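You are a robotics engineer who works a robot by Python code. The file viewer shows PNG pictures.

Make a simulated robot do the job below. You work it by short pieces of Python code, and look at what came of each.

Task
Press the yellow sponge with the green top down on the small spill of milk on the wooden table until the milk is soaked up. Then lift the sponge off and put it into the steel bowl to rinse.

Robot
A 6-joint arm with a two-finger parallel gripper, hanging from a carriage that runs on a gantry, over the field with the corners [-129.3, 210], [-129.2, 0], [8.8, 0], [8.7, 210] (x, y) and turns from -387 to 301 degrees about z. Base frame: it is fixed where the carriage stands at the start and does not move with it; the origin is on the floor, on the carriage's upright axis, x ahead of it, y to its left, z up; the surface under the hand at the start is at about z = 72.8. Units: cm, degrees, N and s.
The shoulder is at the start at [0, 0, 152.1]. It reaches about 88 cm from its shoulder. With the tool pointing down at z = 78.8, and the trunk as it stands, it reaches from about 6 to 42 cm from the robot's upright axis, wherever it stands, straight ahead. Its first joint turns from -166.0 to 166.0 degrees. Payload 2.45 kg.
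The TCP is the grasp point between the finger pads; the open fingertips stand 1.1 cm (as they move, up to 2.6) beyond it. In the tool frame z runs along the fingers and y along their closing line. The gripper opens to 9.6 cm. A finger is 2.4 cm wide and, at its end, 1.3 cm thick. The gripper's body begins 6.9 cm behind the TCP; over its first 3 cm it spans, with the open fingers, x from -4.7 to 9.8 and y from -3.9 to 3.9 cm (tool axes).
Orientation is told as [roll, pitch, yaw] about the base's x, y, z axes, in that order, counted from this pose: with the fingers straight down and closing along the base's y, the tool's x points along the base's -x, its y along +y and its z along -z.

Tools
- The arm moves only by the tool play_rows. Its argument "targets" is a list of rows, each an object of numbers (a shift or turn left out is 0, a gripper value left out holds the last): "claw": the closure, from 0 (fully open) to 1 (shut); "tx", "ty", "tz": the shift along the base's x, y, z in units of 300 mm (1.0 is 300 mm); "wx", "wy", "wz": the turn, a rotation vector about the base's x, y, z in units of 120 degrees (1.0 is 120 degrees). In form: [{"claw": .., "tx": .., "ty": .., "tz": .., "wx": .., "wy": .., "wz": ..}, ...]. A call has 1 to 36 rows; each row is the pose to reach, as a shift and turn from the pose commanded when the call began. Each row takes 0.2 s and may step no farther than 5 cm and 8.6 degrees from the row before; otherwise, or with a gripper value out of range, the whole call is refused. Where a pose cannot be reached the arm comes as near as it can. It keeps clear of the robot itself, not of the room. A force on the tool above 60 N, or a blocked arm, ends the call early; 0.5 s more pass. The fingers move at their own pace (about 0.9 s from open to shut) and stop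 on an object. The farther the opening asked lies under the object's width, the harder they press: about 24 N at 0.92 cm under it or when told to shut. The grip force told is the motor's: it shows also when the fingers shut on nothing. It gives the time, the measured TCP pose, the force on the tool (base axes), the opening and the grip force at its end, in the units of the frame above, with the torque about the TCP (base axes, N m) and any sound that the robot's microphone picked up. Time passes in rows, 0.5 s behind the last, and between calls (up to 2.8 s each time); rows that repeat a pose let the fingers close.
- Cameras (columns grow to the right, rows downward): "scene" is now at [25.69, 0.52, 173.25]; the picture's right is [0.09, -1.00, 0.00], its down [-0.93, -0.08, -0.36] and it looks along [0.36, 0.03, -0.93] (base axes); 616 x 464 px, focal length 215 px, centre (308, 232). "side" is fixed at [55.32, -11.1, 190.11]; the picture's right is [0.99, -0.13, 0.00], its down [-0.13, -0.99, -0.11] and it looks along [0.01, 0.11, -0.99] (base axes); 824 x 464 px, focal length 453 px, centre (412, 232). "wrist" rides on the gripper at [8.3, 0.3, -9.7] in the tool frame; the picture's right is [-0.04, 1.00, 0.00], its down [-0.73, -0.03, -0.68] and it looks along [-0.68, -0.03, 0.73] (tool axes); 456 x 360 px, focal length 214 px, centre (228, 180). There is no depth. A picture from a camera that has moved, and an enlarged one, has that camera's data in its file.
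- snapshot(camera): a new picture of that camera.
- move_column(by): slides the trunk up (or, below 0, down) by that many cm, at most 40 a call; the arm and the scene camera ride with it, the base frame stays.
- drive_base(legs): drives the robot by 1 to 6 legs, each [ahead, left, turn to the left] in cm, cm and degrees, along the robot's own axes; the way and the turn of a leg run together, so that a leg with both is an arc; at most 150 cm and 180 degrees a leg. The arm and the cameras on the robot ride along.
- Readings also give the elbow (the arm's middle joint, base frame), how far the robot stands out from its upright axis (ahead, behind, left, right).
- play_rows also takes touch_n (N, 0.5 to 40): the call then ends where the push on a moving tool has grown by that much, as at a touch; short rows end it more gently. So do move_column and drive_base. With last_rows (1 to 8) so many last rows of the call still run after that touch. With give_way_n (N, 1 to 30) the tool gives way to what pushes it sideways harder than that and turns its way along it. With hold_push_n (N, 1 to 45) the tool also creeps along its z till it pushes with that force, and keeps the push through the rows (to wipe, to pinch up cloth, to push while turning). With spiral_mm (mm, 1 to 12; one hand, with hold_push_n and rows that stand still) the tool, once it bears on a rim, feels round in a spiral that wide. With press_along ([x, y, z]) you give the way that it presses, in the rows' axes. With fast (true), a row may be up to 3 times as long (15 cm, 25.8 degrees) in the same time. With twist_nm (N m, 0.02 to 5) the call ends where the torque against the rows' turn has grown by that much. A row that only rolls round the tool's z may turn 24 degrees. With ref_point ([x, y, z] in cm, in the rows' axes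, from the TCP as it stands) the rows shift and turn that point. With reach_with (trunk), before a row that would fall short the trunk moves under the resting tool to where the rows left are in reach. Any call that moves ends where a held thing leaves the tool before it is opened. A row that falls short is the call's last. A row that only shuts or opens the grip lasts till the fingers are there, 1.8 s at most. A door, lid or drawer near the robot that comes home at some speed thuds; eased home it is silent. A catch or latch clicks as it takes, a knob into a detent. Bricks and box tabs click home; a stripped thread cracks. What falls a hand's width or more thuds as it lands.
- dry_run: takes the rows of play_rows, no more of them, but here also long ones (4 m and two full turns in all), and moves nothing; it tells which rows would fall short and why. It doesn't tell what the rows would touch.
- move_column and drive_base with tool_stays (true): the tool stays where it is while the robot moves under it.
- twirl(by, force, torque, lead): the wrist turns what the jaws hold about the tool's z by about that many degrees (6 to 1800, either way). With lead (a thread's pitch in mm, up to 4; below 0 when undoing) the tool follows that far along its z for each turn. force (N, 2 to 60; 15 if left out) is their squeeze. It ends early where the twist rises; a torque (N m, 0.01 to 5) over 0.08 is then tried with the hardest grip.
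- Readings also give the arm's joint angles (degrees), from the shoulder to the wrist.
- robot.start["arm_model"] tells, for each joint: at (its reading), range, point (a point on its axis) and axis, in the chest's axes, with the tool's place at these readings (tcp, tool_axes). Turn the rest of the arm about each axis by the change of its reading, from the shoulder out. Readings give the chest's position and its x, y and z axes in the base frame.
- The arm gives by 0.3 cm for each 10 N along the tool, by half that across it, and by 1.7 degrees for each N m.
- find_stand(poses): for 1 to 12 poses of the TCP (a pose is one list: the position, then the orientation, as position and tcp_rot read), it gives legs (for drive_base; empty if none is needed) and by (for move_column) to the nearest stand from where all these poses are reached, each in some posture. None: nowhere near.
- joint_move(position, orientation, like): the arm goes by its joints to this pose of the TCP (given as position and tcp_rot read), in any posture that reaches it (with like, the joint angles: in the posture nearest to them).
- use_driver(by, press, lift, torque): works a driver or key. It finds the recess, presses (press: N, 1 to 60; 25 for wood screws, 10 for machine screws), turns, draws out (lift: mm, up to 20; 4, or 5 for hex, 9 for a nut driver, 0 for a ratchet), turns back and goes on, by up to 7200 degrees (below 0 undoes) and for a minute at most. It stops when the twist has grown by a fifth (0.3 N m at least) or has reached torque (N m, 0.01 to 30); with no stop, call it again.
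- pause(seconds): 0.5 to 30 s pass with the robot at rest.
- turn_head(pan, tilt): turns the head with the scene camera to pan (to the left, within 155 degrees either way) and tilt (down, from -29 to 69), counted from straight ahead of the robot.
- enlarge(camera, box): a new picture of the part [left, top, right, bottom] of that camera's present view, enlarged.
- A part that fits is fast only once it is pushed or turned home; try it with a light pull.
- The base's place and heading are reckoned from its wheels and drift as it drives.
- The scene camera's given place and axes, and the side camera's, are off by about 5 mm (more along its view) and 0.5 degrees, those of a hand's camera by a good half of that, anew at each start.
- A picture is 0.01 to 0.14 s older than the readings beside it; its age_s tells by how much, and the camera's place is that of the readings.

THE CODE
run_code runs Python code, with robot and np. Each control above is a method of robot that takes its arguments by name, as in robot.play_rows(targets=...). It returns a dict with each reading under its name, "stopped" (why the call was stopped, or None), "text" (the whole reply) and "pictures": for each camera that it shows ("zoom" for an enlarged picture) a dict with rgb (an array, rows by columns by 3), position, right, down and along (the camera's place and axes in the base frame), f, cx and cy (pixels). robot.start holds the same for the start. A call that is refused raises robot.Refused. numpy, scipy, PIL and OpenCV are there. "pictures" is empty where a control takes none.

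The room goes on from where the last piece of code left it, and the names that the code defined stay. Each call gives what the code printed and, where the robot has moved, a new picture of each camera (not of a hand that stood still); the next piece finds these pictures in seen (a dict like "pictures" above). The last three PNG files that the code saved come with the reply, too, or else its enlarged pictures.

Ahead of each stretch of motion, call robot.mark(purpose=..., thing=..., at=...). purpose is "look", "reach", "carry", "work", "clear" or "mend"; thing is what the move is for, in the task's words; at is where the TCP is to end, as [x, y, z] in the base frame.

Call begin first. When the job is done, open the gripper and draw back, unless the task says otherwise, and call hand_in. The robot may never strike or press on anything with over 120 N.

Request:
begin()

```text
The code runs in /workdir/runs/start0.
time: 0.0
position: [45.69, -3.12, 107.9]
tcp_rot: [0.0, 0.0, 0.1]
contact_force: [1.0, 0.3, -0.3]
wrist_torque: [-0.03, -0.04, -0.05]
finger_gap: 9.62
gripper_force: 0.0
joint angles: [4.0, 22.0, 0.0, 92.7, 0.0, -114.7, -4.0]
elbow: [16.62, -1.42, 120.54]
trunk travel left (down, up): [-47.5, 12.7]
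robot x, y, heading: [-0.2, 0.31, 0.1]
stands out: [50.4, 9.4, 11.6, 11.0]
chest position: [0.03, 0.12, 152.13]
chest axes: [[1.0, 0.0, 0.0], [0.0, 1.0, 0.0], [0.0, 0.0, 1.0]]
head pan, tilt: [5.2, 68.8]
at 0 s; pictures: scene, wrist, side
```

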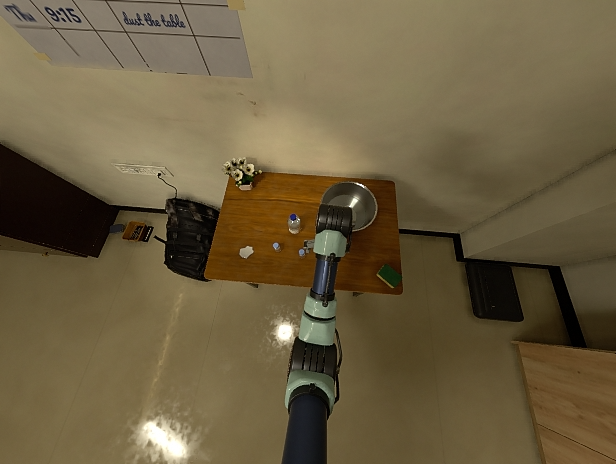

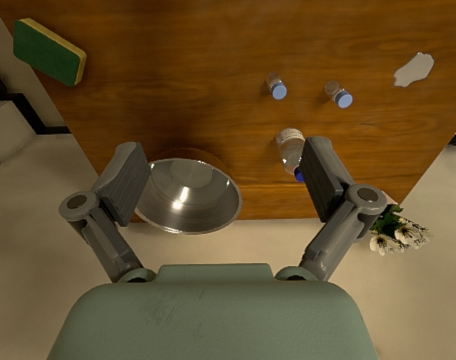

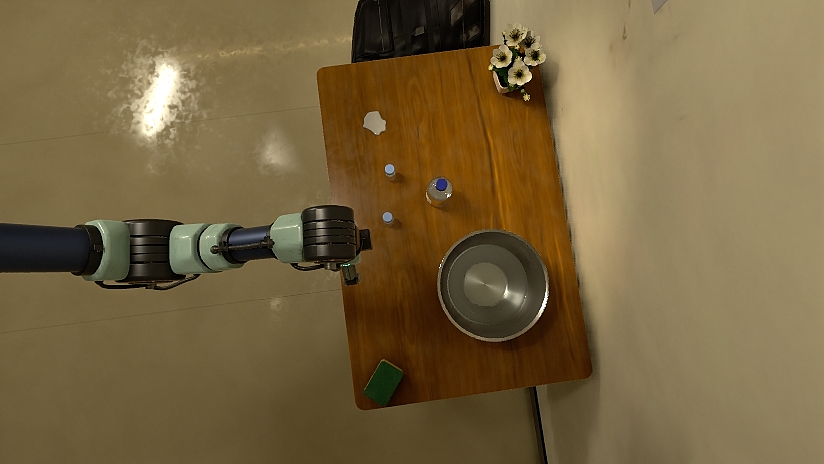

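```python
from PIL import Image
S=robot.start
print(S.keys())
print(S['arm_model'])
for k,p in S['pictures'].items():
    print(k,{a:(b if a!='rgb' else b.shape) for a,b in p.items()})
z1=robot.enlarge(camera='side',box=[340,345,430,420])['pictures']['zoom']
z2=robot.enlarge(camera='side',box=[335,90,475,240])['pictures']['zoom']
z3=robot.enlarge(camera='side',box=[420,215,570,355])['pictures']['zoom']
for i,z in enumerate([z1,z2,z3]):
    Image.fromarray(z['rgb']).save(f'z{i}.png'); print({a:(b if a!='rgb' else b.shape) for a,b in z.items()})
```

```text
dict_keys(['stopped', 'text', 'time', 'position', 'tcp_rot', 'contact_force', 'wrist_torque', 'finger_gap', 'gripper_force', 'joint angles', 'elbow', 'trunk travel left (down, up)', 'robot x, y, heading', 'stands out', 'chest position', 'chest axes', 'head pan, tilt', 'pictures', 'arm_model'])
{'at': [3.98, 21.97, 0.0, 92.71, 0.0, -114.68, -3.99], 'range': [[-164.0, 164.0], [-66.0, 124.0], [0.0, 0.0], [2.0, 147.0], [-164.0, 164.0], [-115.0, 55.0], [-172.0, 172.0]], 'point': [[0.0, 0.0, 10.09], [0.0, 0.0, 0.0], [3.96, -0.28, -9.85], [16.59, -1.15, -31.46], [26.92, -1.87, -30.71], [45.66, -3.18, -22.08], [45.66, -3.18, -29.08]], 'axis': [[0.0, 0.0, -1.0], [-0.0694, -0.9976, 0.0], [0.0, 0.0, 0.0], [-0.0694, -0.9976, 0.0], [0.9064, -0.0631, 0.4177], [-0.0695, -0.9976, 0.0], [0.0001, -0.0001, -1.0]], 'slides': [False, False, False, False, False, False, False], 'tcp': [45.66, -3.18, -44.24], 'tool_axes': [[-1.0, -0.0001, -0.0001], [-0.0001, 1.0, -0.0001], [0.0001, -0.0001, -1.0]]}
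scene {'position': array([ 25.69,   0.52, 173.25]), 'right': array([ 0.0904, -0.9959,  0.    ]), 'down': array([-0.9282, -0.0842, -0.3624]), 'along': array([ 0.3609,  0.0327, -0.932 ]), 'f': 215.3, 'cx': 308.0, 'cy': 232.0, 'age_s': 0.019, 'rgb': (464, 616, 3)}
wrist {'position': array([ 37.36,  -2.92, 117.69]), 'right': array([4.100e-02, 9.992e-01, 7.000e-04]), 'down': array([ 0.7341, -0.0305,  0.6783]), 'along': array([ 0.6777, -0.0273, -0.7348]), 'f': 213.6, 'cx': 228.0, 'cy': 180.0, 'age_s': 0.021, 'rgb': (360, 456, 3)}
side {'position': array([ 55.32, -11.1 , 190.11]), 'right': array([ 0.9918, -0.1278,  0.    ]), 'down': array([-0.127 , -0.9859, -0.1086]), 'along': array([ 0.0139,  0.1077, -0.9941]), 'f': 452.7, 'cx': 412.0, 'cy': 232.0, 'age_s': 0.081, 'rgb': (464, 824, 3)}
{'position': array([ 55.32, -11.1 , 190.11]), 'right': array([ 0.9918, -0.1278,  0.    ]), 'down': array([-0.127 , -0.9859, -0.1086]), 'along': array([ 0.0139,  0.1077, -0.9941]), 'f': 2800.9, 'cx': 579.0, 'cy': -699.1, 'age_s': 0.081, 'rgb': (464, 824, 3)}
{'position': array([ 55.32, -11.1 , 190.11]), 'right': array([ 0.9918, -0.1278,  0.    ]), 'down': array([-0.127 , -0.9859, -0.1086]), 'along': array([ 0.0139,  0.1077, -0.9941]), 'f': 1400.4, 'cx': 433.7, 'cy': 439.3, 'age_s': 0.081, 'rgb': (464, 824, 3)}
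{'position': array([ 55.32, -11.1 , 190.11]), 'right': array([ 0.9918, -0.1278,  0.    ]), 'down': array([-0.127 , -0.9859, -0.1086]), 'along': array([ 0.0139,  0.1077, -0.9941]), 'f': 1500.5, 'cx': 136.9, 'cy': 56.3, 'age_s': 0.081, 'rgb': (464, 824, 3)}
at 0 s; pictures: z0.png, z1.png, z2.png
```

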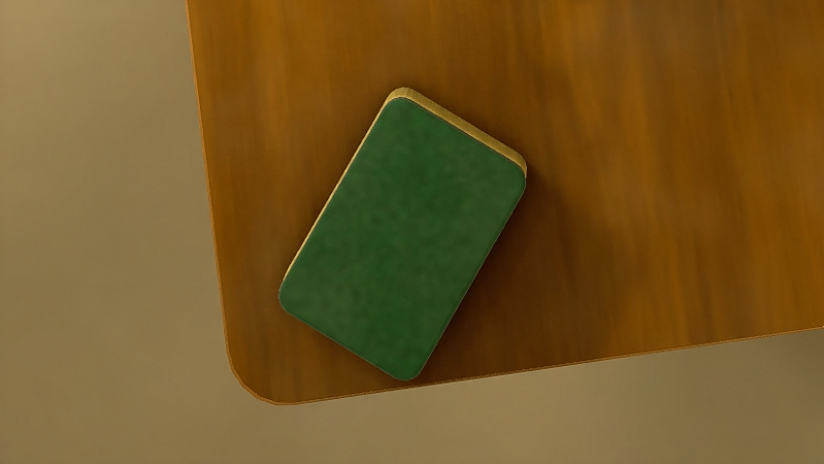

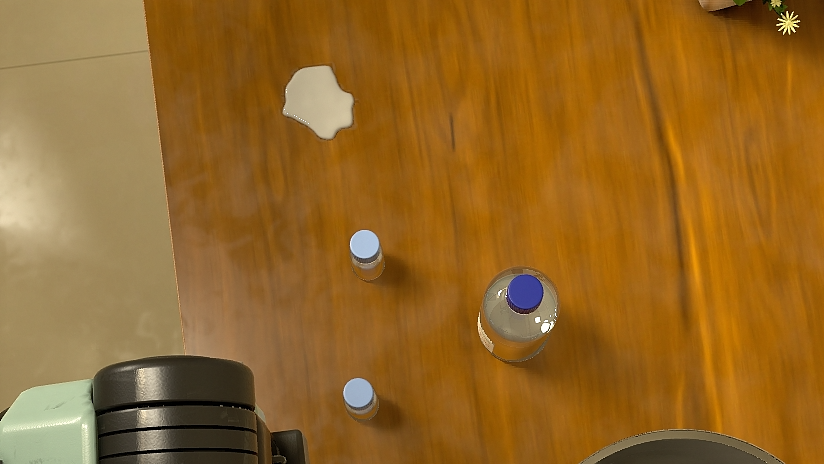

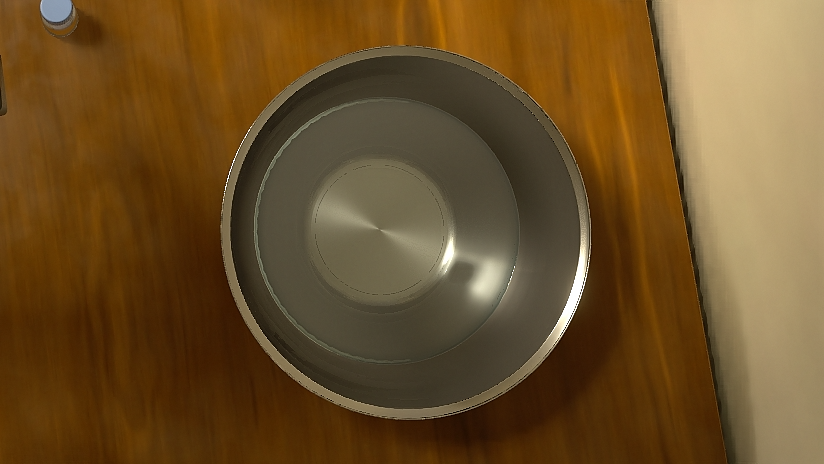

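```python
def ray(p,u,v):
    d=p['along']+p['right']*(u-p['cx'])/p['f']+p['down']*(v-p['cy'])/p['f']
    return np.array(p['position'],float),d/np.linalg.norm(d)
def onz(p,u,v,z):
    o,d=ray(p,u,v); return o+d*(z-o[2])/d[2]
def tri(*obs):
    A=np.zeros((3,3));b=np.zeros(3);R=[]
    for p,u,v in obs:
        o,d=ray(p,u,v);M=np.eye(3)-np.outer(d,d);A+=M;b+=M@o;R.append((o,M))
    x=np.linalg.solve(A,b)
    return x,[round(float(np.linalg.norm(M@(x-o))),2) for o,M in R]
def proj(p,X):
    d=np.array(X)-p['position'];z=d@p['along']
    return p['cx']+p['f']*(d@p['right'])/z,p['cy']+p['f']*(d@p['down'])/z
np.set_printoptions(precision=2,suppress=True)
w1=robot.enlarge(camera='wrist',box=[0,5,110,100])['pictures']['zoom']
s1=robot.enlarge(camera='scene',box=[355,245,425,305])['pictures']['zoom']
w2=robot.enlarge(camera='wrist',box=[115,135,255,250])['pictures']['zoom']
for i,z in enumerate([w1,s1,w2]):
    Image.fromarray(z['rgb']).save(f'z{i}.png')
```

```text
at 0 s; pictures: z0.png, z1.png, z2.png
```

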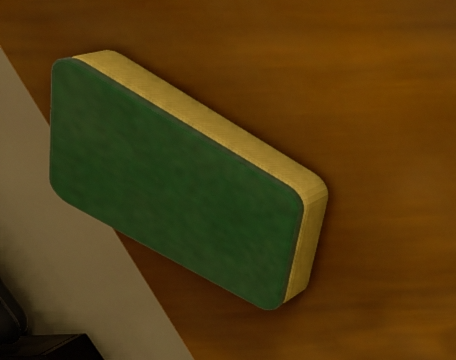

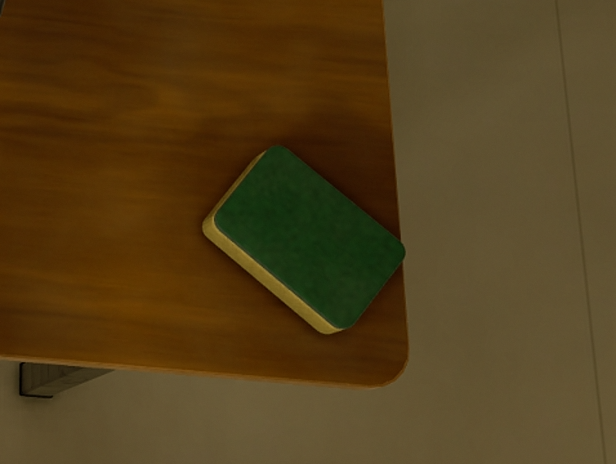

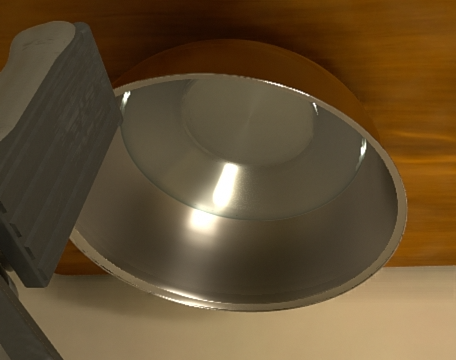

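```python
import cv2
def greenmask(p):
    a=p['rgb'].astype(int)
    m=((a[...,1]>a[...,0]+4)&(a[...,1]>a[...,2]+8)).astype(np.uint8)
    m=cv2.morphologyEx(m,cv2.MORPH_OPEN,np.ones((3,3)))
    cs,_=cv2.findContours(m,cv2.RETR_EXTERNAL,cv2.CHAIN_APPROX_NONE)
    return max(cs,key=cv2.contourArea)[:,0,:]
for zt in [74.8,75.3,75.8,76.3,76.8]:
    print(zt)
    for n,p in [('side',z1),('wrist',w1),('scene',s1)]:
        c=greenmask(p)
        P=np.array([onz(p,u+.5,v+.5,zt)[:2] for u,v in c],np.float32)
        r=cv2.minAreaRect(P); print('  ',n,np.array(r[0]),np.array(r[1]),round(r[2],1))
P0=S['pictures']
print('milk',tri((z2,319,102),(P0['wrist'],414,70),(P0['scene'],246.5,252)))
a=z2['rgb'].astype(int)
m=np.zeros(a.shape[:2],np.uint8); m[50:155,265:375]=(a[50:155,265:375,2]>70)
cs,_=cv2.findContours(m,cv2.RETR_EXTERNAL,cv2.CHAIN_APPROX_NONE);c=max(cs,key=cv2.contourArea)[:,0,:]
milk=np.array([onz(z2,u+.5,v+.5,72.8)[:2] for u,v in c],np.float32)
print(milk.min(0),milk.max(0),cv2.minEnclosingCircle(milk),cv2.minAreaRect(milk),cv2.contourArea(milk))
print('milk wrist',onz(P0['wrist'],414,70,72.8),'scene',onz(P0['scene'],246.5,252,72.8),'side',onz(z2,319,102,72.8))
print('vial1',tri((z2,365,244),(P0['wrist'],344.5,100.5)))
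print('vial2',tri((z2,358,392),(P0['wrist'],279.5,92)))
print('bottle',tri((z2,525,291),(P0['wrist'],302,176),(P0['scene'],293,217)))
print('bowl bottom',tri((z3,380,230),(w2,248,118)), onz(z3,380,230,73.2))
rimz=[(221,215),(300,75),(405,45),(500,73),(591,235),(540,365),(415,419),(290,375)]
rimw=[(120,87),(210,73),(300,91),(380,145),(407,210),(370,277),(250,311),(150,291),(75,243)]
from scipy.optimize import least_squares
def res(q):
    r=[]
    for p,pts in [(z3,rimz),(w2,rimw)]:
        for u,v in pts:
            r.append(np.linalg.norm(onz(p,u,v,q[2])[:2]-q[:2])-q[3])
    return r
o=least_squares(res,[75,-15,82,13]);print('rim',o.x,o.fun)
watz=[(255,230),(380,98),(520,232),(385,364),(290,138),(480,325)]
watw=[(122,110),(160,185),(250,220),(330,200),(365,152)]
def res2(q):
    r=[]
    for p,pts in [(z3,watz),(w2,watw)]:
        for u,v in pts:
            r.append(np.linalg.norm(onz(p,u,v,q[2])[:2]-q[:2])-q[3])
    return r
o=least_squares(res2,[75,-15,77,10]);print('water',o.x,o.fun)
for nm,uv in [('nl',(317,68)),('nr',(356,411)),('fr',(594,376)),('fl',(535,40))]:
    print(nm,onz(P0['side'],*uv,72.8))
```

```text
74.8
   side [ 45.13 -35.08] [9.53 6.49] 52.2
   wrist [ 45.64 -35.53] [9.77 6.8 ] 52.1
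   scene [ 46.07 -35.2 ] [9.61 6.66] 52.2
75.3
   side [ 45.17 -34.98] [9.49 6.46] 52.2
   wrist [ 45.54 -35.15] [9.66 6.72] 52.1
   scene [ 45.96 -35.02] [9.56 6.63] 52.2
75.8
   side [ 45.22 -34.87] [9.45 6.43] 52.2
   wrist [ 45.45 -34.77] [9.54 6.64] 52.1
   scene [ 45.86 -34.83] [9.51 6.6 ] 52.2
76.3
   side [ 45.26 -34.77] [9.41 6.4 ] 52.2
   wrist [ 45.35 -34.39] [9.43 6.56] 52.1
   scene [ 45.76 -34.65] [9.46 6.56] 52.2
76.8
   side [ 45.31 -34.66] [9.37 6.37] 52.2
   wrist [ 45.25 -34.01] [9.31 6.48] 52.1
   scene [ 45.65 -34.47] [9.41 6.53] 52.2
milk (array([51.05, 31.98, 73.79]), [0.35, 0.12, 0.45])
[47.62 28.63] [53.86 35.21] ((50.9338264465332, 31.97690200805664), 3.4011435508728027) ((51.16789627075195, 32.12528610229492), (5.729905605316162, 6.625392436981201), 49.881858825683594) 27.04274929125677
milk wrist [51.25 32.65 72.8 ] scene [51.58 32.7  72.8 ] side [50.87 32.   72.8 ]
vial1 (array([53.42, 17.03, 80.52]), [0.02, 0.02])
vial2 (array([51.4 ,  5.28, 80.74]), [0.04, 0.04])
bottle (array([65.2 , 10.4 , 87.14]), [0.27, 0.24, 0.45])
bowl bottom (array([ 73.62, -14.11,  75.06]), [0.09, 0.09]) [ 73.89 -14.25  73.2 ]
rim [ 73.79 -14.05  85.46  12.8 ] [ 0.09  0.12 -0.   -0.04 -0.03  0.13  0.14  0.12 -0.11 -0.14 -0.11 -0.07
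  0.08  0.12 -0.07 -0.21 -0.01]
water [ 73.81 -14.    77.61   9.84] [ 0.07 -0.18 -0.01  0.2  -0.02 -0.02 -0.09 -0.23  0.16  0.05  0.06]
nl [37.11 49.31 72.8 ]
nr [ 37.33 -41.23  72.8 ]
fr [ 97.77 -40.44  72.8 ]
fl [97.05 49.67 72.8 ]
at 0 s; pictures: none, as the robot has not moved
```

```python
zm=robot.enlarge(camera='side',box=[335,85,415,162])['pictures']['zoom']
wm=robot.enlarge(camera='wrist',box=[378,38,454,100])['pictures']['zoom']
Image.fromarray(zm['rgb']).save('z0.png');Image.fromarray(wm['rgb']).save('z1.png')
def milkc(p,ctr=(51,32.2,72.8),R=6):
    a=p['rgb'].astype(float)
    m=((a[...,2]>0.45*a[...,0])&(a[...,2]>45)).astype(np.uint8)
    roi=np.zeros_like(m)
    cv2.fillPoly(roi,[np.array([proj(p,np.array(ctr)+R*np.array([np.cos(t),np.sin(t),0])) for t in np.linspace(0,6.28,40)]).astype(np.int32)],1)
    cs,_=cv2.findContours(m*roi,cv2.RETR_EXTERNAL,cv2.CHAIN_APPROX_NONE);c=max(cs,key=cv2.contourArea)[:,0,:]
    return np.array([onz(p,u+.5,v+.5,ctr[2])[:2] for u,v in c],np.float32)
M1=milkc(zm);M2=milkc(wm)
for yaw in range(-40,150,10):
    n=np.array([-np.sin(np.radians(yaw)),np.cos(np.radians(yaw))])
    print(yaw,round(float(np.ptp(M1@n)),2),round(float(np.ptp(M2@n)),2))
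print(cv2.minEnclosingCircle(M1),cv2.minEnclosingCircle(M2))
print(robot.find_stand(poses=[[45.4,-34.9,76,0,0,52],[45.4,-34.9,86,0,0,52],[48,0,88,0,0,90],[51,32.3,75.5,0,0,130],[51,32.3,94,0,0,130]])['text'])
print(robot.find_stand(poses=[[73.5,-14,79,0,0,130],[73.5,-14,93,0,0,130]])['text'])
print(robot.find_stand(poses=[[71.5,-13.6,79,0,0,130],[71.5,-13.6,93,0,0,130]])['text'])
```

```text
-40 5.78 5.86
-30 6.16 6.27
-20 6.43 6.53
-10 6.56 6.69
0 6.64 6.74
10 6.8 6.89
20 6.81 6.9
30 6.72 6.78
40 6.77 6.85
50 6.7 6.75
60 6.6 6.66
70 6.37 6.44
80 6.14 6.22
90 6.23 6.34
100 6.22 6.31
110 6.05 6.12
120 5.77 5.86
130 5.84 5.94
140 5.78 5.86
((50.95512771606445, 31.958538055419922), 3.4308338165283203) ((51.51191711425781, 32.5378303527832), 3.4685328006744385)
legs: None
by: None
legs: None
by: None
legs: None
by: None
at 0 s; pictures: scene, wrist, side, z0.png, z1.png
```

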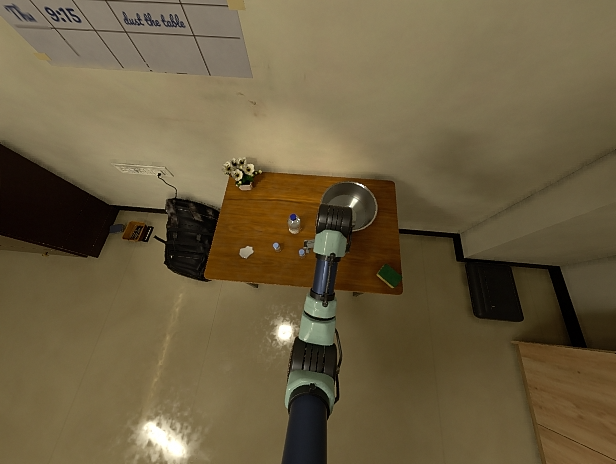

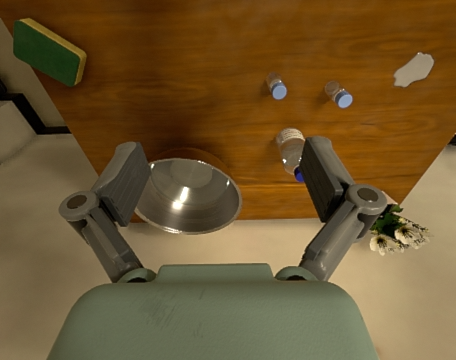

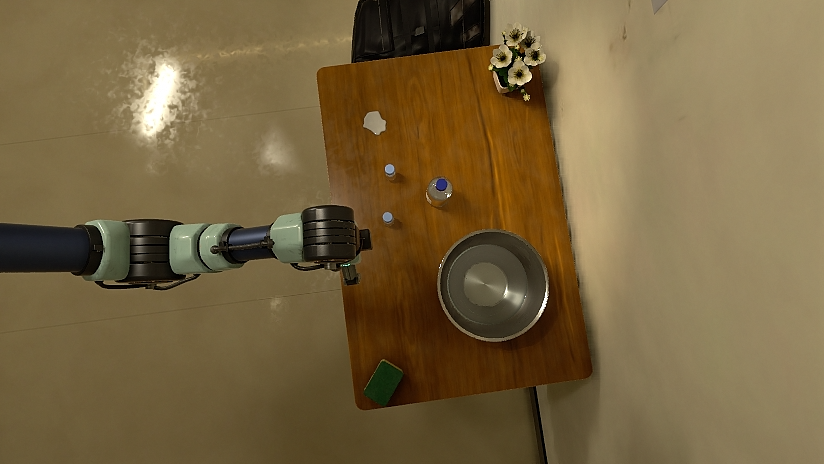

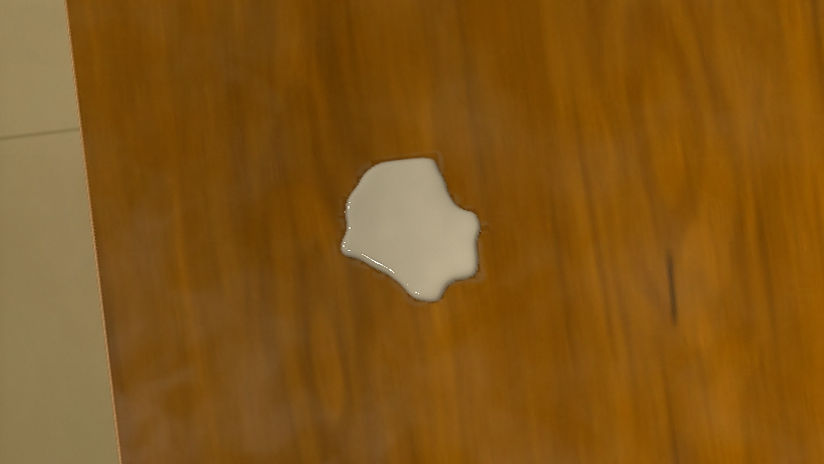

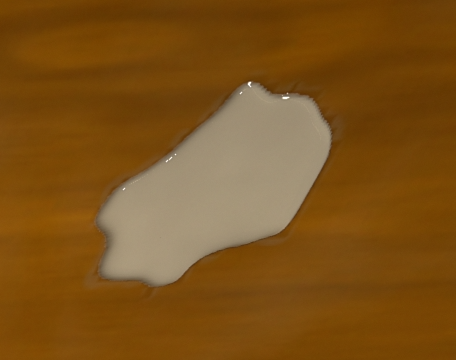

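```python
from scipy.spatial.transform import Rotation as Ro
for ps in [[[45.4,-34.9,76,0,0,52]],[[51,32.3,75.5,0,0,122]],[[45.4,-34.9,76,0,0,52],[51,32.3,75.5,0,0,122]],[[73.5,-14,79,0,0,122]],[[73.5,-14,79,0,-15,-12]],[[71,-14,79,0,0,122]],[[73.5,-14,79,0,-25,-12]]]:
    print(ps,robot.find_stand(poses=ps)['text'].replace('\n',' '))
AM=S['arm_model']
def fk(q,full=False):
    T=np.eye(4);pts=[]
    for i in range(7):
        ax=np.array(AM['axis'][i]);p=np.array(AM['point'][i])
        pts.append(T[:3,:3]@p+T[:3,3])
        if not ax.any(): continue
        R=Ro.from_rotvec(ax/np.linalg.norm(ax)*np.radians(q[i]-AM['at'][i])).as_matrix()
        M=np.eye(4);M[:3,:3]=R;M[:3,3]=p-R@p;T=T@M
    P=T[:3,:3]@np.array(AM['tcp'])+T[:3,3]
    return (P,Ro.from_matrix(T[:3,:3]),pts) if full else (P,Ro.from_matrix(T[:3,:3]))
idx=[0,1,3,4,5,6]
lo=np.array(AM['range'])[idx,0];hi=np.array(AM['range'])[idx,1]
def ik(P,R,chest,q0=None):
    q0=np.array(AM['at'] if q0 is None else q0,float)
    def f(x):
        q=np.zeros(7);q[idx]=x;p,r=fk(q)
        return np.r_[p-(np.array(P)-chest),(r*R.inv()).as_rotvec()*30]
    o=least_squares(f,np.clip(q0[idx],lo+.01,hi-.01),bounds=(lo,hi))
    q=np.zeros(7);q[idx]=o.x
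    return q,round(float(np.linalg.norm(o.fun)),2)
Y=lambda a:Ro.from_euler('z',a,degrees=True)
ch=np.array([8.6,0.1,134])
for P,y in [([45.4,-34.9,76],52),([45.4,-34.9,86],52),([48,0,87],90),([51,32.3,75.5],122),([51,32.3,94],122)]:
    print(P,ik(P,Y(y),ch))
print(robot.dry_run(targets=[{'tx':(r-45.69)/30,'tz':(z+152.13-107.9)/30} for r,z in [(50.5,-50),(50.5,-58),(53.2,-58),(53.2,-59),(53.2,-60),(53.2,-61),(53.2,-62)]])['text'])
print(robot.dry_run(targets=[{'tx':(r-45.69)/30,'tz':(z+152.13-107.9)/30} for r,z in [(55,-40),(60,-40),(61,-40),(62,-40),(63,-40),(64,-40)]])['text'])
```

```text
[[45.4, -34.9, 76, 0, 0, 52]] legs: [[8.44, 0.0, 0.0]] by: -30.0
[[51, 32.3, 75.5, 0, 0, 122]] legs: [[7.5, 15.0, 0.0]] by: -30.0
[[45.4, -34.9, 76, 0, 0, 52], [51, 32.3, 75.5, 0, 0, 122]] legs: [[8.44, 0.0, 0.0]] by: -30.0
[[73.5, -14, 79, 0, 0, 122]] legs: None by: None
[[73.5, -14, 79, 0, -15, -12]] legs: [[8.44, 0.0, 0.0]] by: -40.0
[[71, -14, 79, 0, 0, 122]] legs: None by: None
[[73.5, -14, 79, 0, -25, -12]] legs: [[8.44, 0.0, 0.0]] by: -40.0
[45.4, -34.9, 76] (array([ 43.56,  30.3 ,   0.  ,  53.08,   0.01, -83.39, -95.57]), 0.0)
[45.4, -34.9, 86] (array([  43.56,   29.  ,    0.  ,   74.11,    0.01, -103.12,  -95.57]), 0.0)
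[48, 0, 87] (array([   0.14,   10.79,    0.  ,  103.62,    0.01, -114.42,  -90.15]), 0.0)
[51, 32.3, 75.5] (array([-37.22,  37.61,   0.  ,  39.12,   0.01, -76.72, -84.8 ]), 0.0)
[51, 32.3, 94] (array([ -37.22,   36.2 ,    0.  ,   76.89,    0.01, -113.09,  -84.79]), 0.0)
would fall short: row 7 (row 7: the arm is stretched; short by 0.4 cm and 0.0 degrees; the last pose is in reach with the trunk moved by -10.0 cm; with reach_with the robot looks for a place from which the rows are in reach)
every row is in reach
at 0 s; pictures: scene, wrist, side
```

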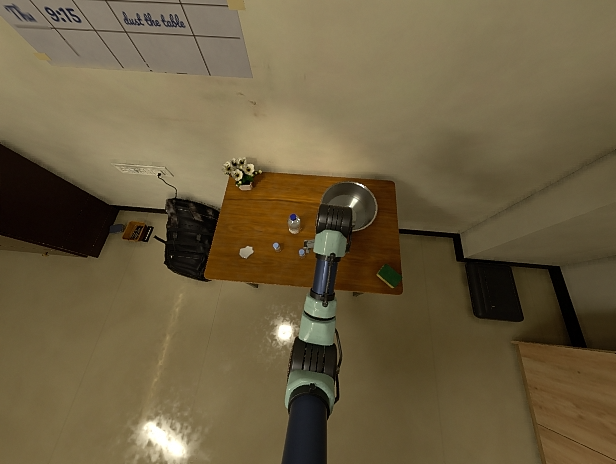

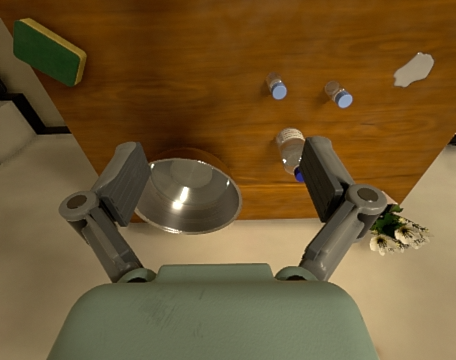

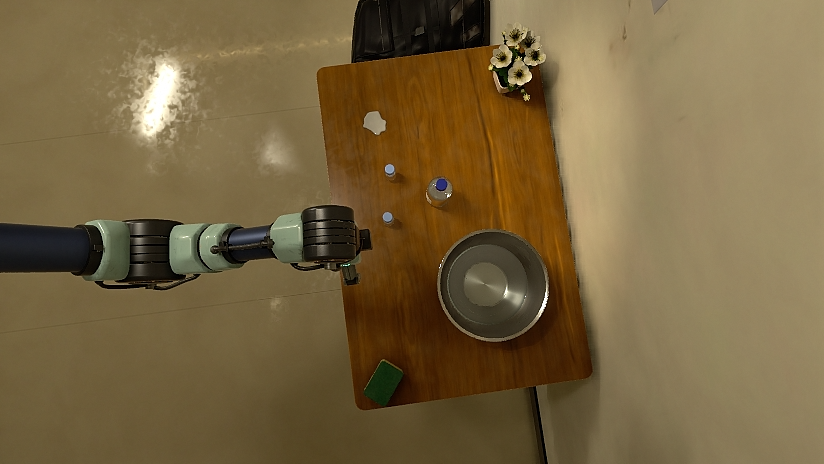

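```python
def show(r):
    print({k:r[k] for k in ['stopped','time','position','tcp_rot','contact_force','wrist_torque','finger_gap','gripper_force','joint angles','chest position','robot x, y, heading'] if k in r})
def rot(r): return Ro.from_euler('xyz',r['tcp_rot'],degrees=True)
def mkrows(P0_,R0_,poses):
    rows=[]
    for P,R,c in poses:
        d=(np.array(P)-P0_)/30;w=(R*R0_.inv()).as_rotvec(degrees=True)/120
        row=dict(tx=float(d[0]),ty=float(d[1]),tz=float(d[2]),wx=float(w[0]),wy=float(w[1]),wz=float(w[2]))
        if c is not None: row['claw']=float(c)
        rows.append(row)
    return rows
ease=lambda n:[0.5-0.5*np.cos(np.pi*(i+1)/n) for i in range(n)]
robot.mark(purpose='reach',thing='yellow sponge with the green top',at=[45.4,-34.9,76.1])
r=robot.drive_base(legs=[[8.6,0,0]]);show(r)
assert not r['stopped'],r['text']
r=robot.move_column(by=-19);show(r)
assert not r['stopped'],r['text']
Pc=np.array(r['position']);Rc=rot(r);y0=r['tcp_rot'][2]
Pg=np.array([45.4,-34.9,83.0])
poses=[(Pc+(Pg-Pc)*s,Y(y0+(52.2-y0)*s),0) for s in ease(12)]
rows=mkrows(Pc,Rc,poses)
d=robot.dry_run(targets=rows)['text'];print(d)
if 'every row' in d:
    r=robot.play_rows(targets=rows);show(r);Pc=Pg;Rc=Y(52.2)
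```

```text
{'stopped': None, 'time': 1.3, 'position': [54.18, -3.07, 107.78], 'tcp_rot': [0.0, 0.0, 0.1], 'contact_force': [-0.2, -0.2, 0.3], 'wrist_torque': [-0.02, 0.02, 0.02], 'finger_gap': 9.62, 'gripper_force': 0.1, 'joint angles': [4.0, 22.0, 0.0, 92.7, 0.0, -114.7, -4.0], 'chest position': [8.39, 0.04, 152.02], 'robot x, y, heading': [8.33, -0.12, 0.2]}
{'stopped': None, 'time': 4.1, 'position': [54.2, -3.24, 89.02], 'tcp_rot': [0.0, -0.1, 0.1], 'contact_force': [0.2, 0.5, -0.4], 'wrist_torque': [0.0, 0.02, -0.02], 'finger_gap': 9.62, 'gripper_force': 0.0, 'joint angles': [4.0, 22.0, 0.0, 92.8, 0.0, -114.8, -4.0], 'chest position': [8.38, -0.04, 133.07], 'robot x, y, heading': [8.34, -0.12, 0.2]}
every row is in reach
{'stopped': None, 'time': 6.9, 'position': [45.3, -34.81, 82.85], 'tcp_rot': [0.0, -0.1, 52.2], 'contact_force': [0.1, 0.0, -0.6], 'wrist_torque': [0.04, 0.01, 0.0], 'finger_gap': 9.62, 'gripper_force': 0.1, 'joint angles': [43.4, 28.7, 0.0, 70.4, 0.0, -99.2, -95.7], 'chest position': [8.37, -0.04, 133.07], 'robot x, y, heading': [8.34, -0.12, 0.2]}
at 7 s; pictures: scene, wrist, side
```

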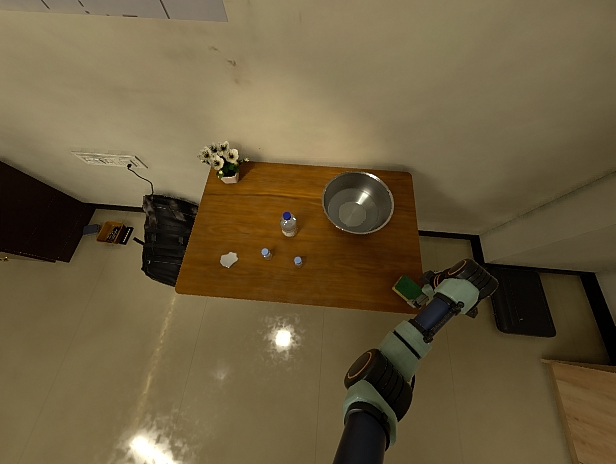

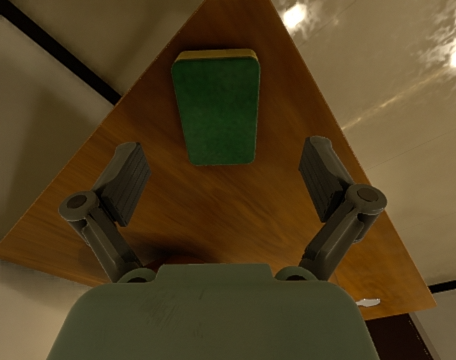

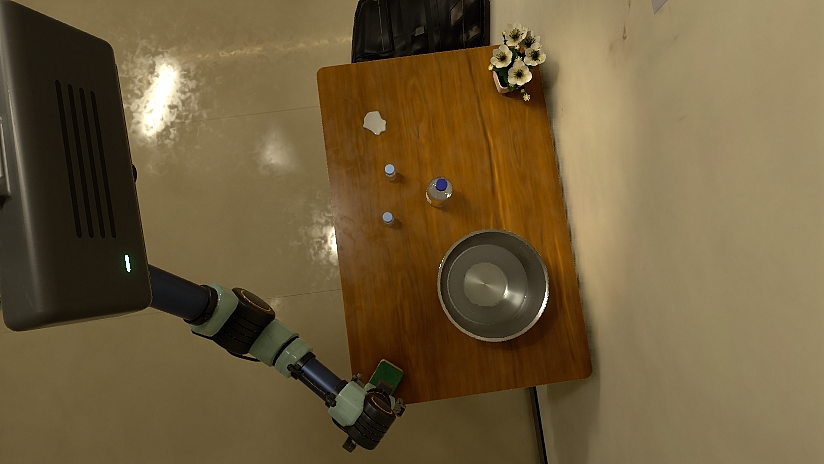

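```python
W1=seen['wrist'];SC1=seen['scene']
w3=robot.enlarge(camera='wrist',box=[130,35,310,177])['pictures']['zoom']
Image.fromarray(w3['rgb']).resize((912,720),Image.LANCZOS).save('z0.png')
c=greenmask(w3)
for zt in [75.3,75.55,75.8,76.05,76.3]:
    P=np.array([onz(w3,u+.5,v+.5,zt)[:2] for u,v in c],np.float32)
    rr=cv2.minAreaRect(P); print(zt,np.array(rr[0]),np.array(rr[1]),round(rr[2],1))
print(W1['position'],W1['along'],W1['right'])
print('tcp px',proj(W1,r['position']))
yv=Y(52.2).apply([0,1,0])
for s in (-1,1): print('tip',proj(W1,np.array(r['position'])+s*4.81*yv+[0,0,-1.1]))
sb=robot.enlarge(camera='scene',box=[305,160,415,245])['pictures']['zoom']
Image.fromarray(sb['rgb']).save('z1.png')
Image.fromarray(W1['rgb']).resize((1368,1080),Image.LANCZOS).save('z2.png')
```

```text
75.3 [ 46.24 -34.91] [9.76 6.64] 52.1
75.55 [ 46.15 -35.01] [9.62 6.54] 52.1
75.8 [ 46.06 -35.1 ] [9.48 6.45] 52.1
76.05 [ 45.97 -35.19] [9.34 6.35] 52.1
76.3 [ 45.88 -35.28] [9.19 6.26] 52.1
[ 39.92 -41.26  92.61] [ 0.44  0.52 -0.73] [-0.77  0.64  0.  ]
tcp px (np.float64(228.31634780520727), np.float64(172.58039162296572))
tip (np.float64(153.8862052719685), np.float64(163.7556046786282))
tip (np.float64(304.02019381659056), np.float64(158.93700106617803))
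at 7 s; pictures: z0.png, z1.png, z2.png
```

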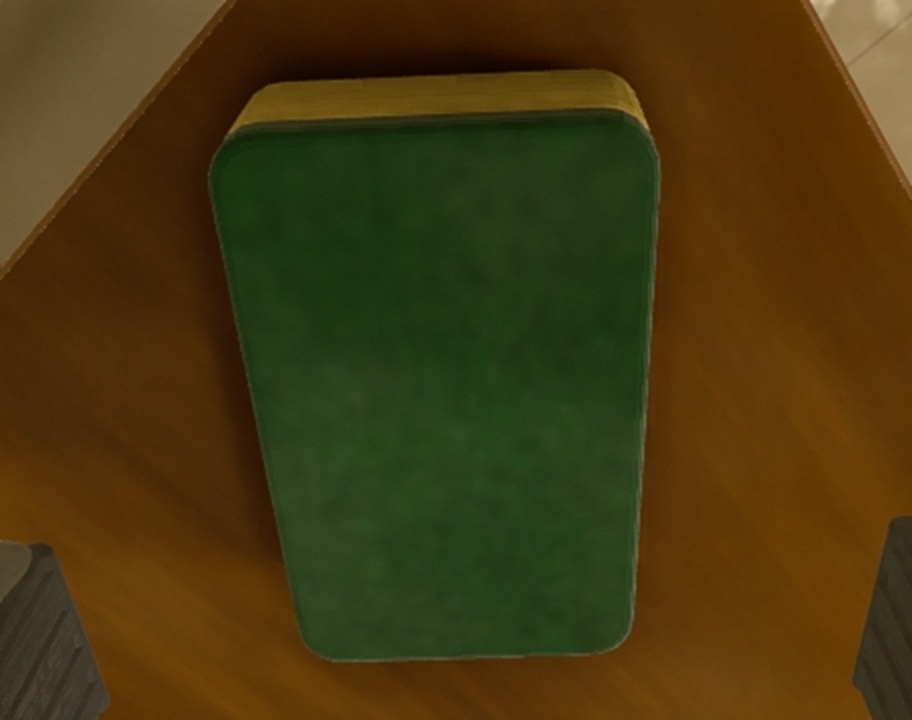

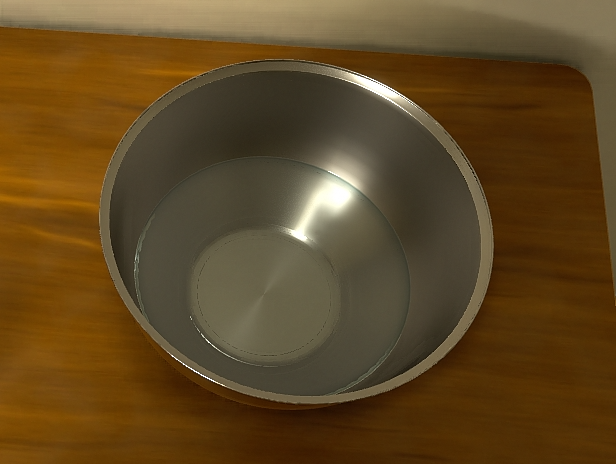

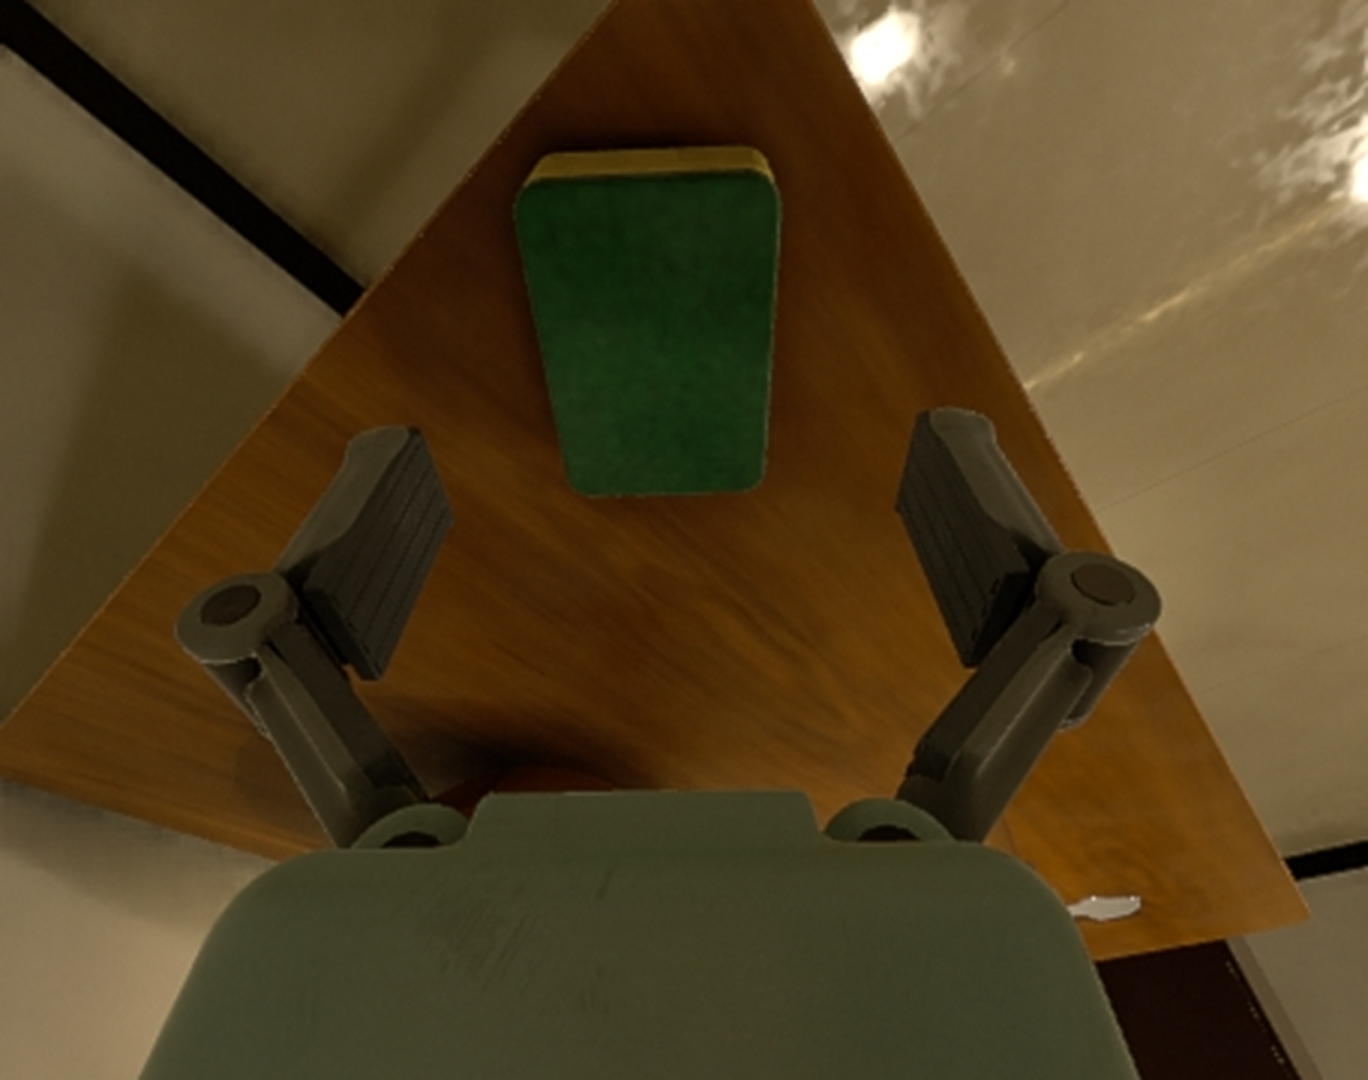

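```python
Pg=np.array([45.98,-34.7,76.2])
robot.mark(purpose='reach',thing='yellow sponge with the green top',at=Pg.tolist())
poses=[(Pc+(Pg-Pc)*np.array([min(1,s*1.6),min(1,s*1.6),s]),Rc,0.12*s) for s in ease(6)]
poses+=[(Pg,Rc,0.40),(Pg,Rc,0.40)]
r=robot.play_rows(targets=mkrows(Pc,Rc,poses));show(r);Pc=Pg
print(r['text'])
```

```text
{'stopped': None, 'time': 9.3, 'position': [45.9, -34.64, 75.98], 'tcp_rot': [-0.1, 0.0, 52.1], 'contact_force': [0.2, -0.7, 1.9], 'wrist_torque': [0.05, -0.02, 0.01], 'finger_gap': 5.88, 'gripper_force': 3.5, 'joint angles': [42.7, 30.3, 0.0, 54.9, -0.1, -85.2, -95.0], 'chest position': [8.39, -0.05, 133.07], 'robot x, y, heading': [8.34, -0.12, 0.2]}
time: 9.3
position: [45.9, -34.64, 75.98]
tcp_rot: [-0.1, 0.0, 52.1]
contact_force: [0.2, -0.7, 1.9]
mean force: [-0.07, -0.14, 1.73]
wrist_torque: [0.05, -0.02, 0.01]
finger_gap: 5.88
gripper_force: 3.5
joint angles: [42.7, 30.3, 0.0, 54.9, -0.1, -85.2, -95.0]
elbow: [24.08, -14.09, 104.76]
joints allow a turn about the tool's z of: [260.0, -70.0]
trunk travel left (down, up): [-28.5, 31.7]
robot x, y, heading: [8.34, -0.12, 0.2]
stands out: [42.8, 9.7, 11.6, 43.6]
chest position: [8.39, -0.05, 133.07]
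chest axes: [[1.0, 0.0, 0.0001], [0.0, 1.0, -0.0001], [-0.0001, 0.0001, 1.0]]
head pan, tilt: [5.2, 68.8]
at 9 s; pictures: scene, wrist, side
```

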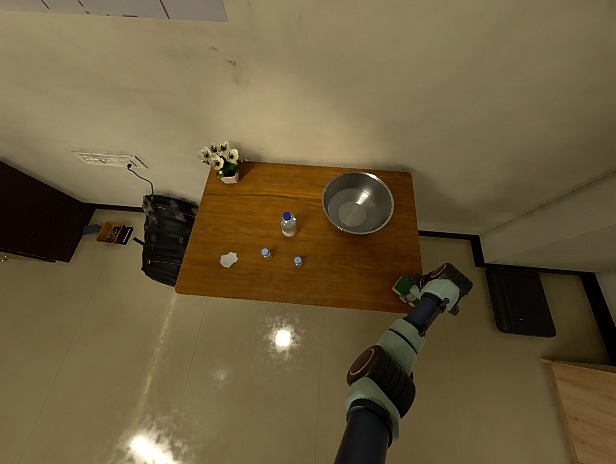

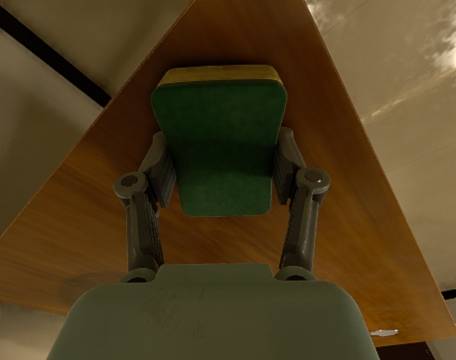

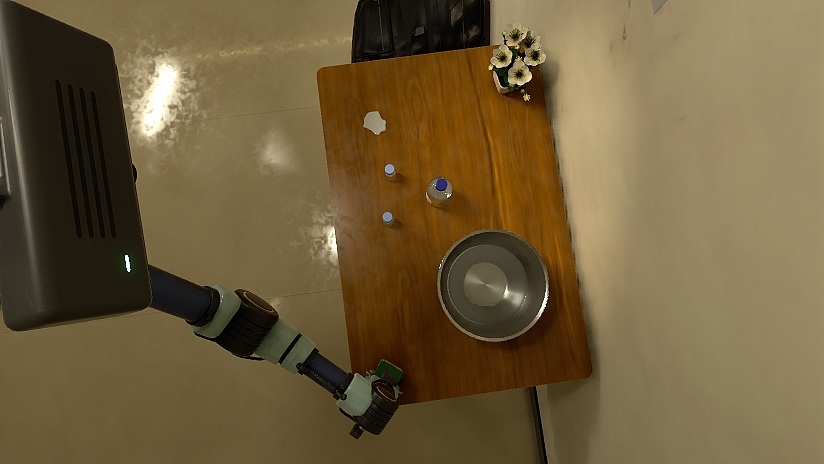

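```python
W2=seen['wrist']
w4=robot.enlarge(camera='wrist',box=[105,50,335,232])['pictures']['zoom']
Image.fromarray(w4['rgb']).resize((912,720),Image.LANCZOS).save('z0.png')
s2=robot.enlarge(camera='scene',box=[378,258,458,318])['pictures']['zoom']
Image.fromarray(s2['rgb']).save('z1.png')
s3=robot.enlarge(camera='scene',box=[190,230,270,290])['pictures']['zoom']
M3=milkc(s3);print(cv2.minEnclosingCircle(M3))
for M in (M1,M2,M3):
    a=np.radians(122);e1=np.array([np.cos(a),np.sin(a)]);e2=np.array([-np.sin(a),np.cos(a)])
    print(e1*((M@e1).max()+(M@e1).min())/2+e2*((M@e2).max()+(M@e2).min())/2,np.ptp(M@e1),np.ptp(M@e2))
```

```text
((51.692928314208984, 32.74742126464844), 3.462951183319092)
[50.75 31.89] 6.741157932708903 5.78968551889902
[51.34 32.48] 6.810408068970121 5.886872943431641
[51.5  32.68] 6.803262218922914 5.853474622597695
at 9 s; pictures: z0.png, z1.png
```

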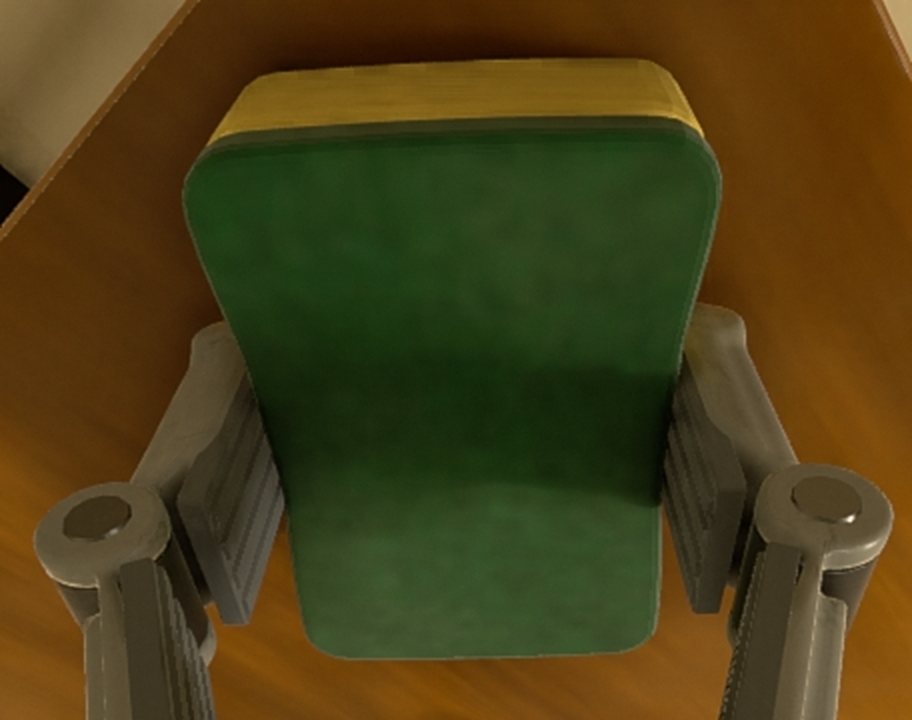

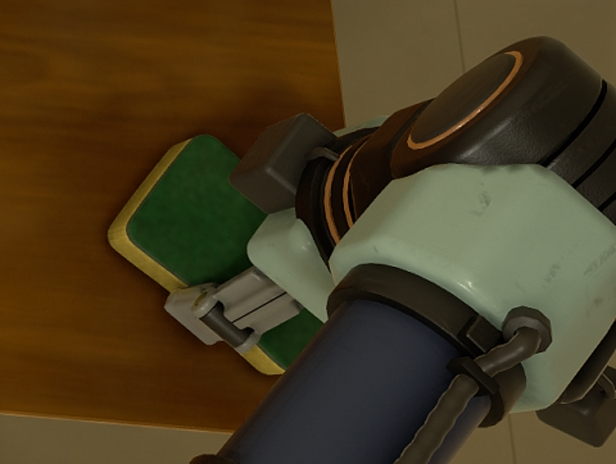

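```python
from scipy.interpolate import PchipInterpolator
def path(pts,n):
    pts=np.array(pts,float);t=np.r_[0,np.cumsum(np.linalg.norm(np.diff(pts[:,:3],axis=0),axis=1))]
    f=PchipInterpolator(t/t[-1],pts);return [f(s) for s in ease(n)]
Pg=np.array([51.6,32.5,82.0])
wp=[[*Pc,52.2],[46.1,-34.2,80.5,52.4],[47.5,-24,86,62],[50.5,0,87.2,88],[51.2,17,87.6,108],[51.5,27,87,119],[*Pg,122]]
pp=path(wp,27)
ch=np.array(r['chest position'])
print([round(ik(p[:3],Y(p[3]),ch)[0][5]) for p in pp])
poses=[(Pc,Rc,0.435)]+[(p[:3],Y(p[3]),0.435) for p in pp]
rows=mkrows(Pc,Rc,poses)
d=robot.dry_run(targets=rows)['text'];print(d)
if 'every row' in d:
    robot.mark(purpose='carry',thing='yellow sponge with the green top, to the spill of milk',at=[51.6,32.5,76.2])
    r=robot.play_rows(targets=rows);show(r);Pc=Pg;Rc=Y(122)
    s4=robot.enlarge(camera='scene',box=[180,228,270,296])['pictures']['zoom']
    Image.fromarray(s4['rgb']).save('z0.png')
    w5=robot.enlarge(camera='wrist',box=[105,30,345,220])['pictures']['zoom']
    Image.fromarray(w5['rgb']).resize((912,720),Image.LANCZOS).save('z1.png')
```

```text
[-86, -88, -91, -94, -97, -102, -106, -109, -111, -112, -113, -114, -115, -115, -115, -114, -114, -113, -111, -109, -107, -105, -102, -98, -95, -93, -93]
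every row is in reach
{'stopped': None, 'time': 15.6, 'position': [51.59, 32.6, 81.75], 'tcp_rot': [-0.2, 0.2, 121.6], 'contact_force': [0.6, 0.2, -0.7], 'wrist_torque': [0.01, 0.0, 0.0], 'finger_gap': 5.55, 'gripper_force': 3.8, 'joint angles': [-37.1, 35.3, 0.0, 57.1, -0.2, -92.3, -84.5], 'chest position': [8.38, -0.03, 133.07], 'robot x, y, heading': [8.34, -0.12, 0.2]}
at 16 s; pictures: scene, wrist, side, z0.png, z1.png
```

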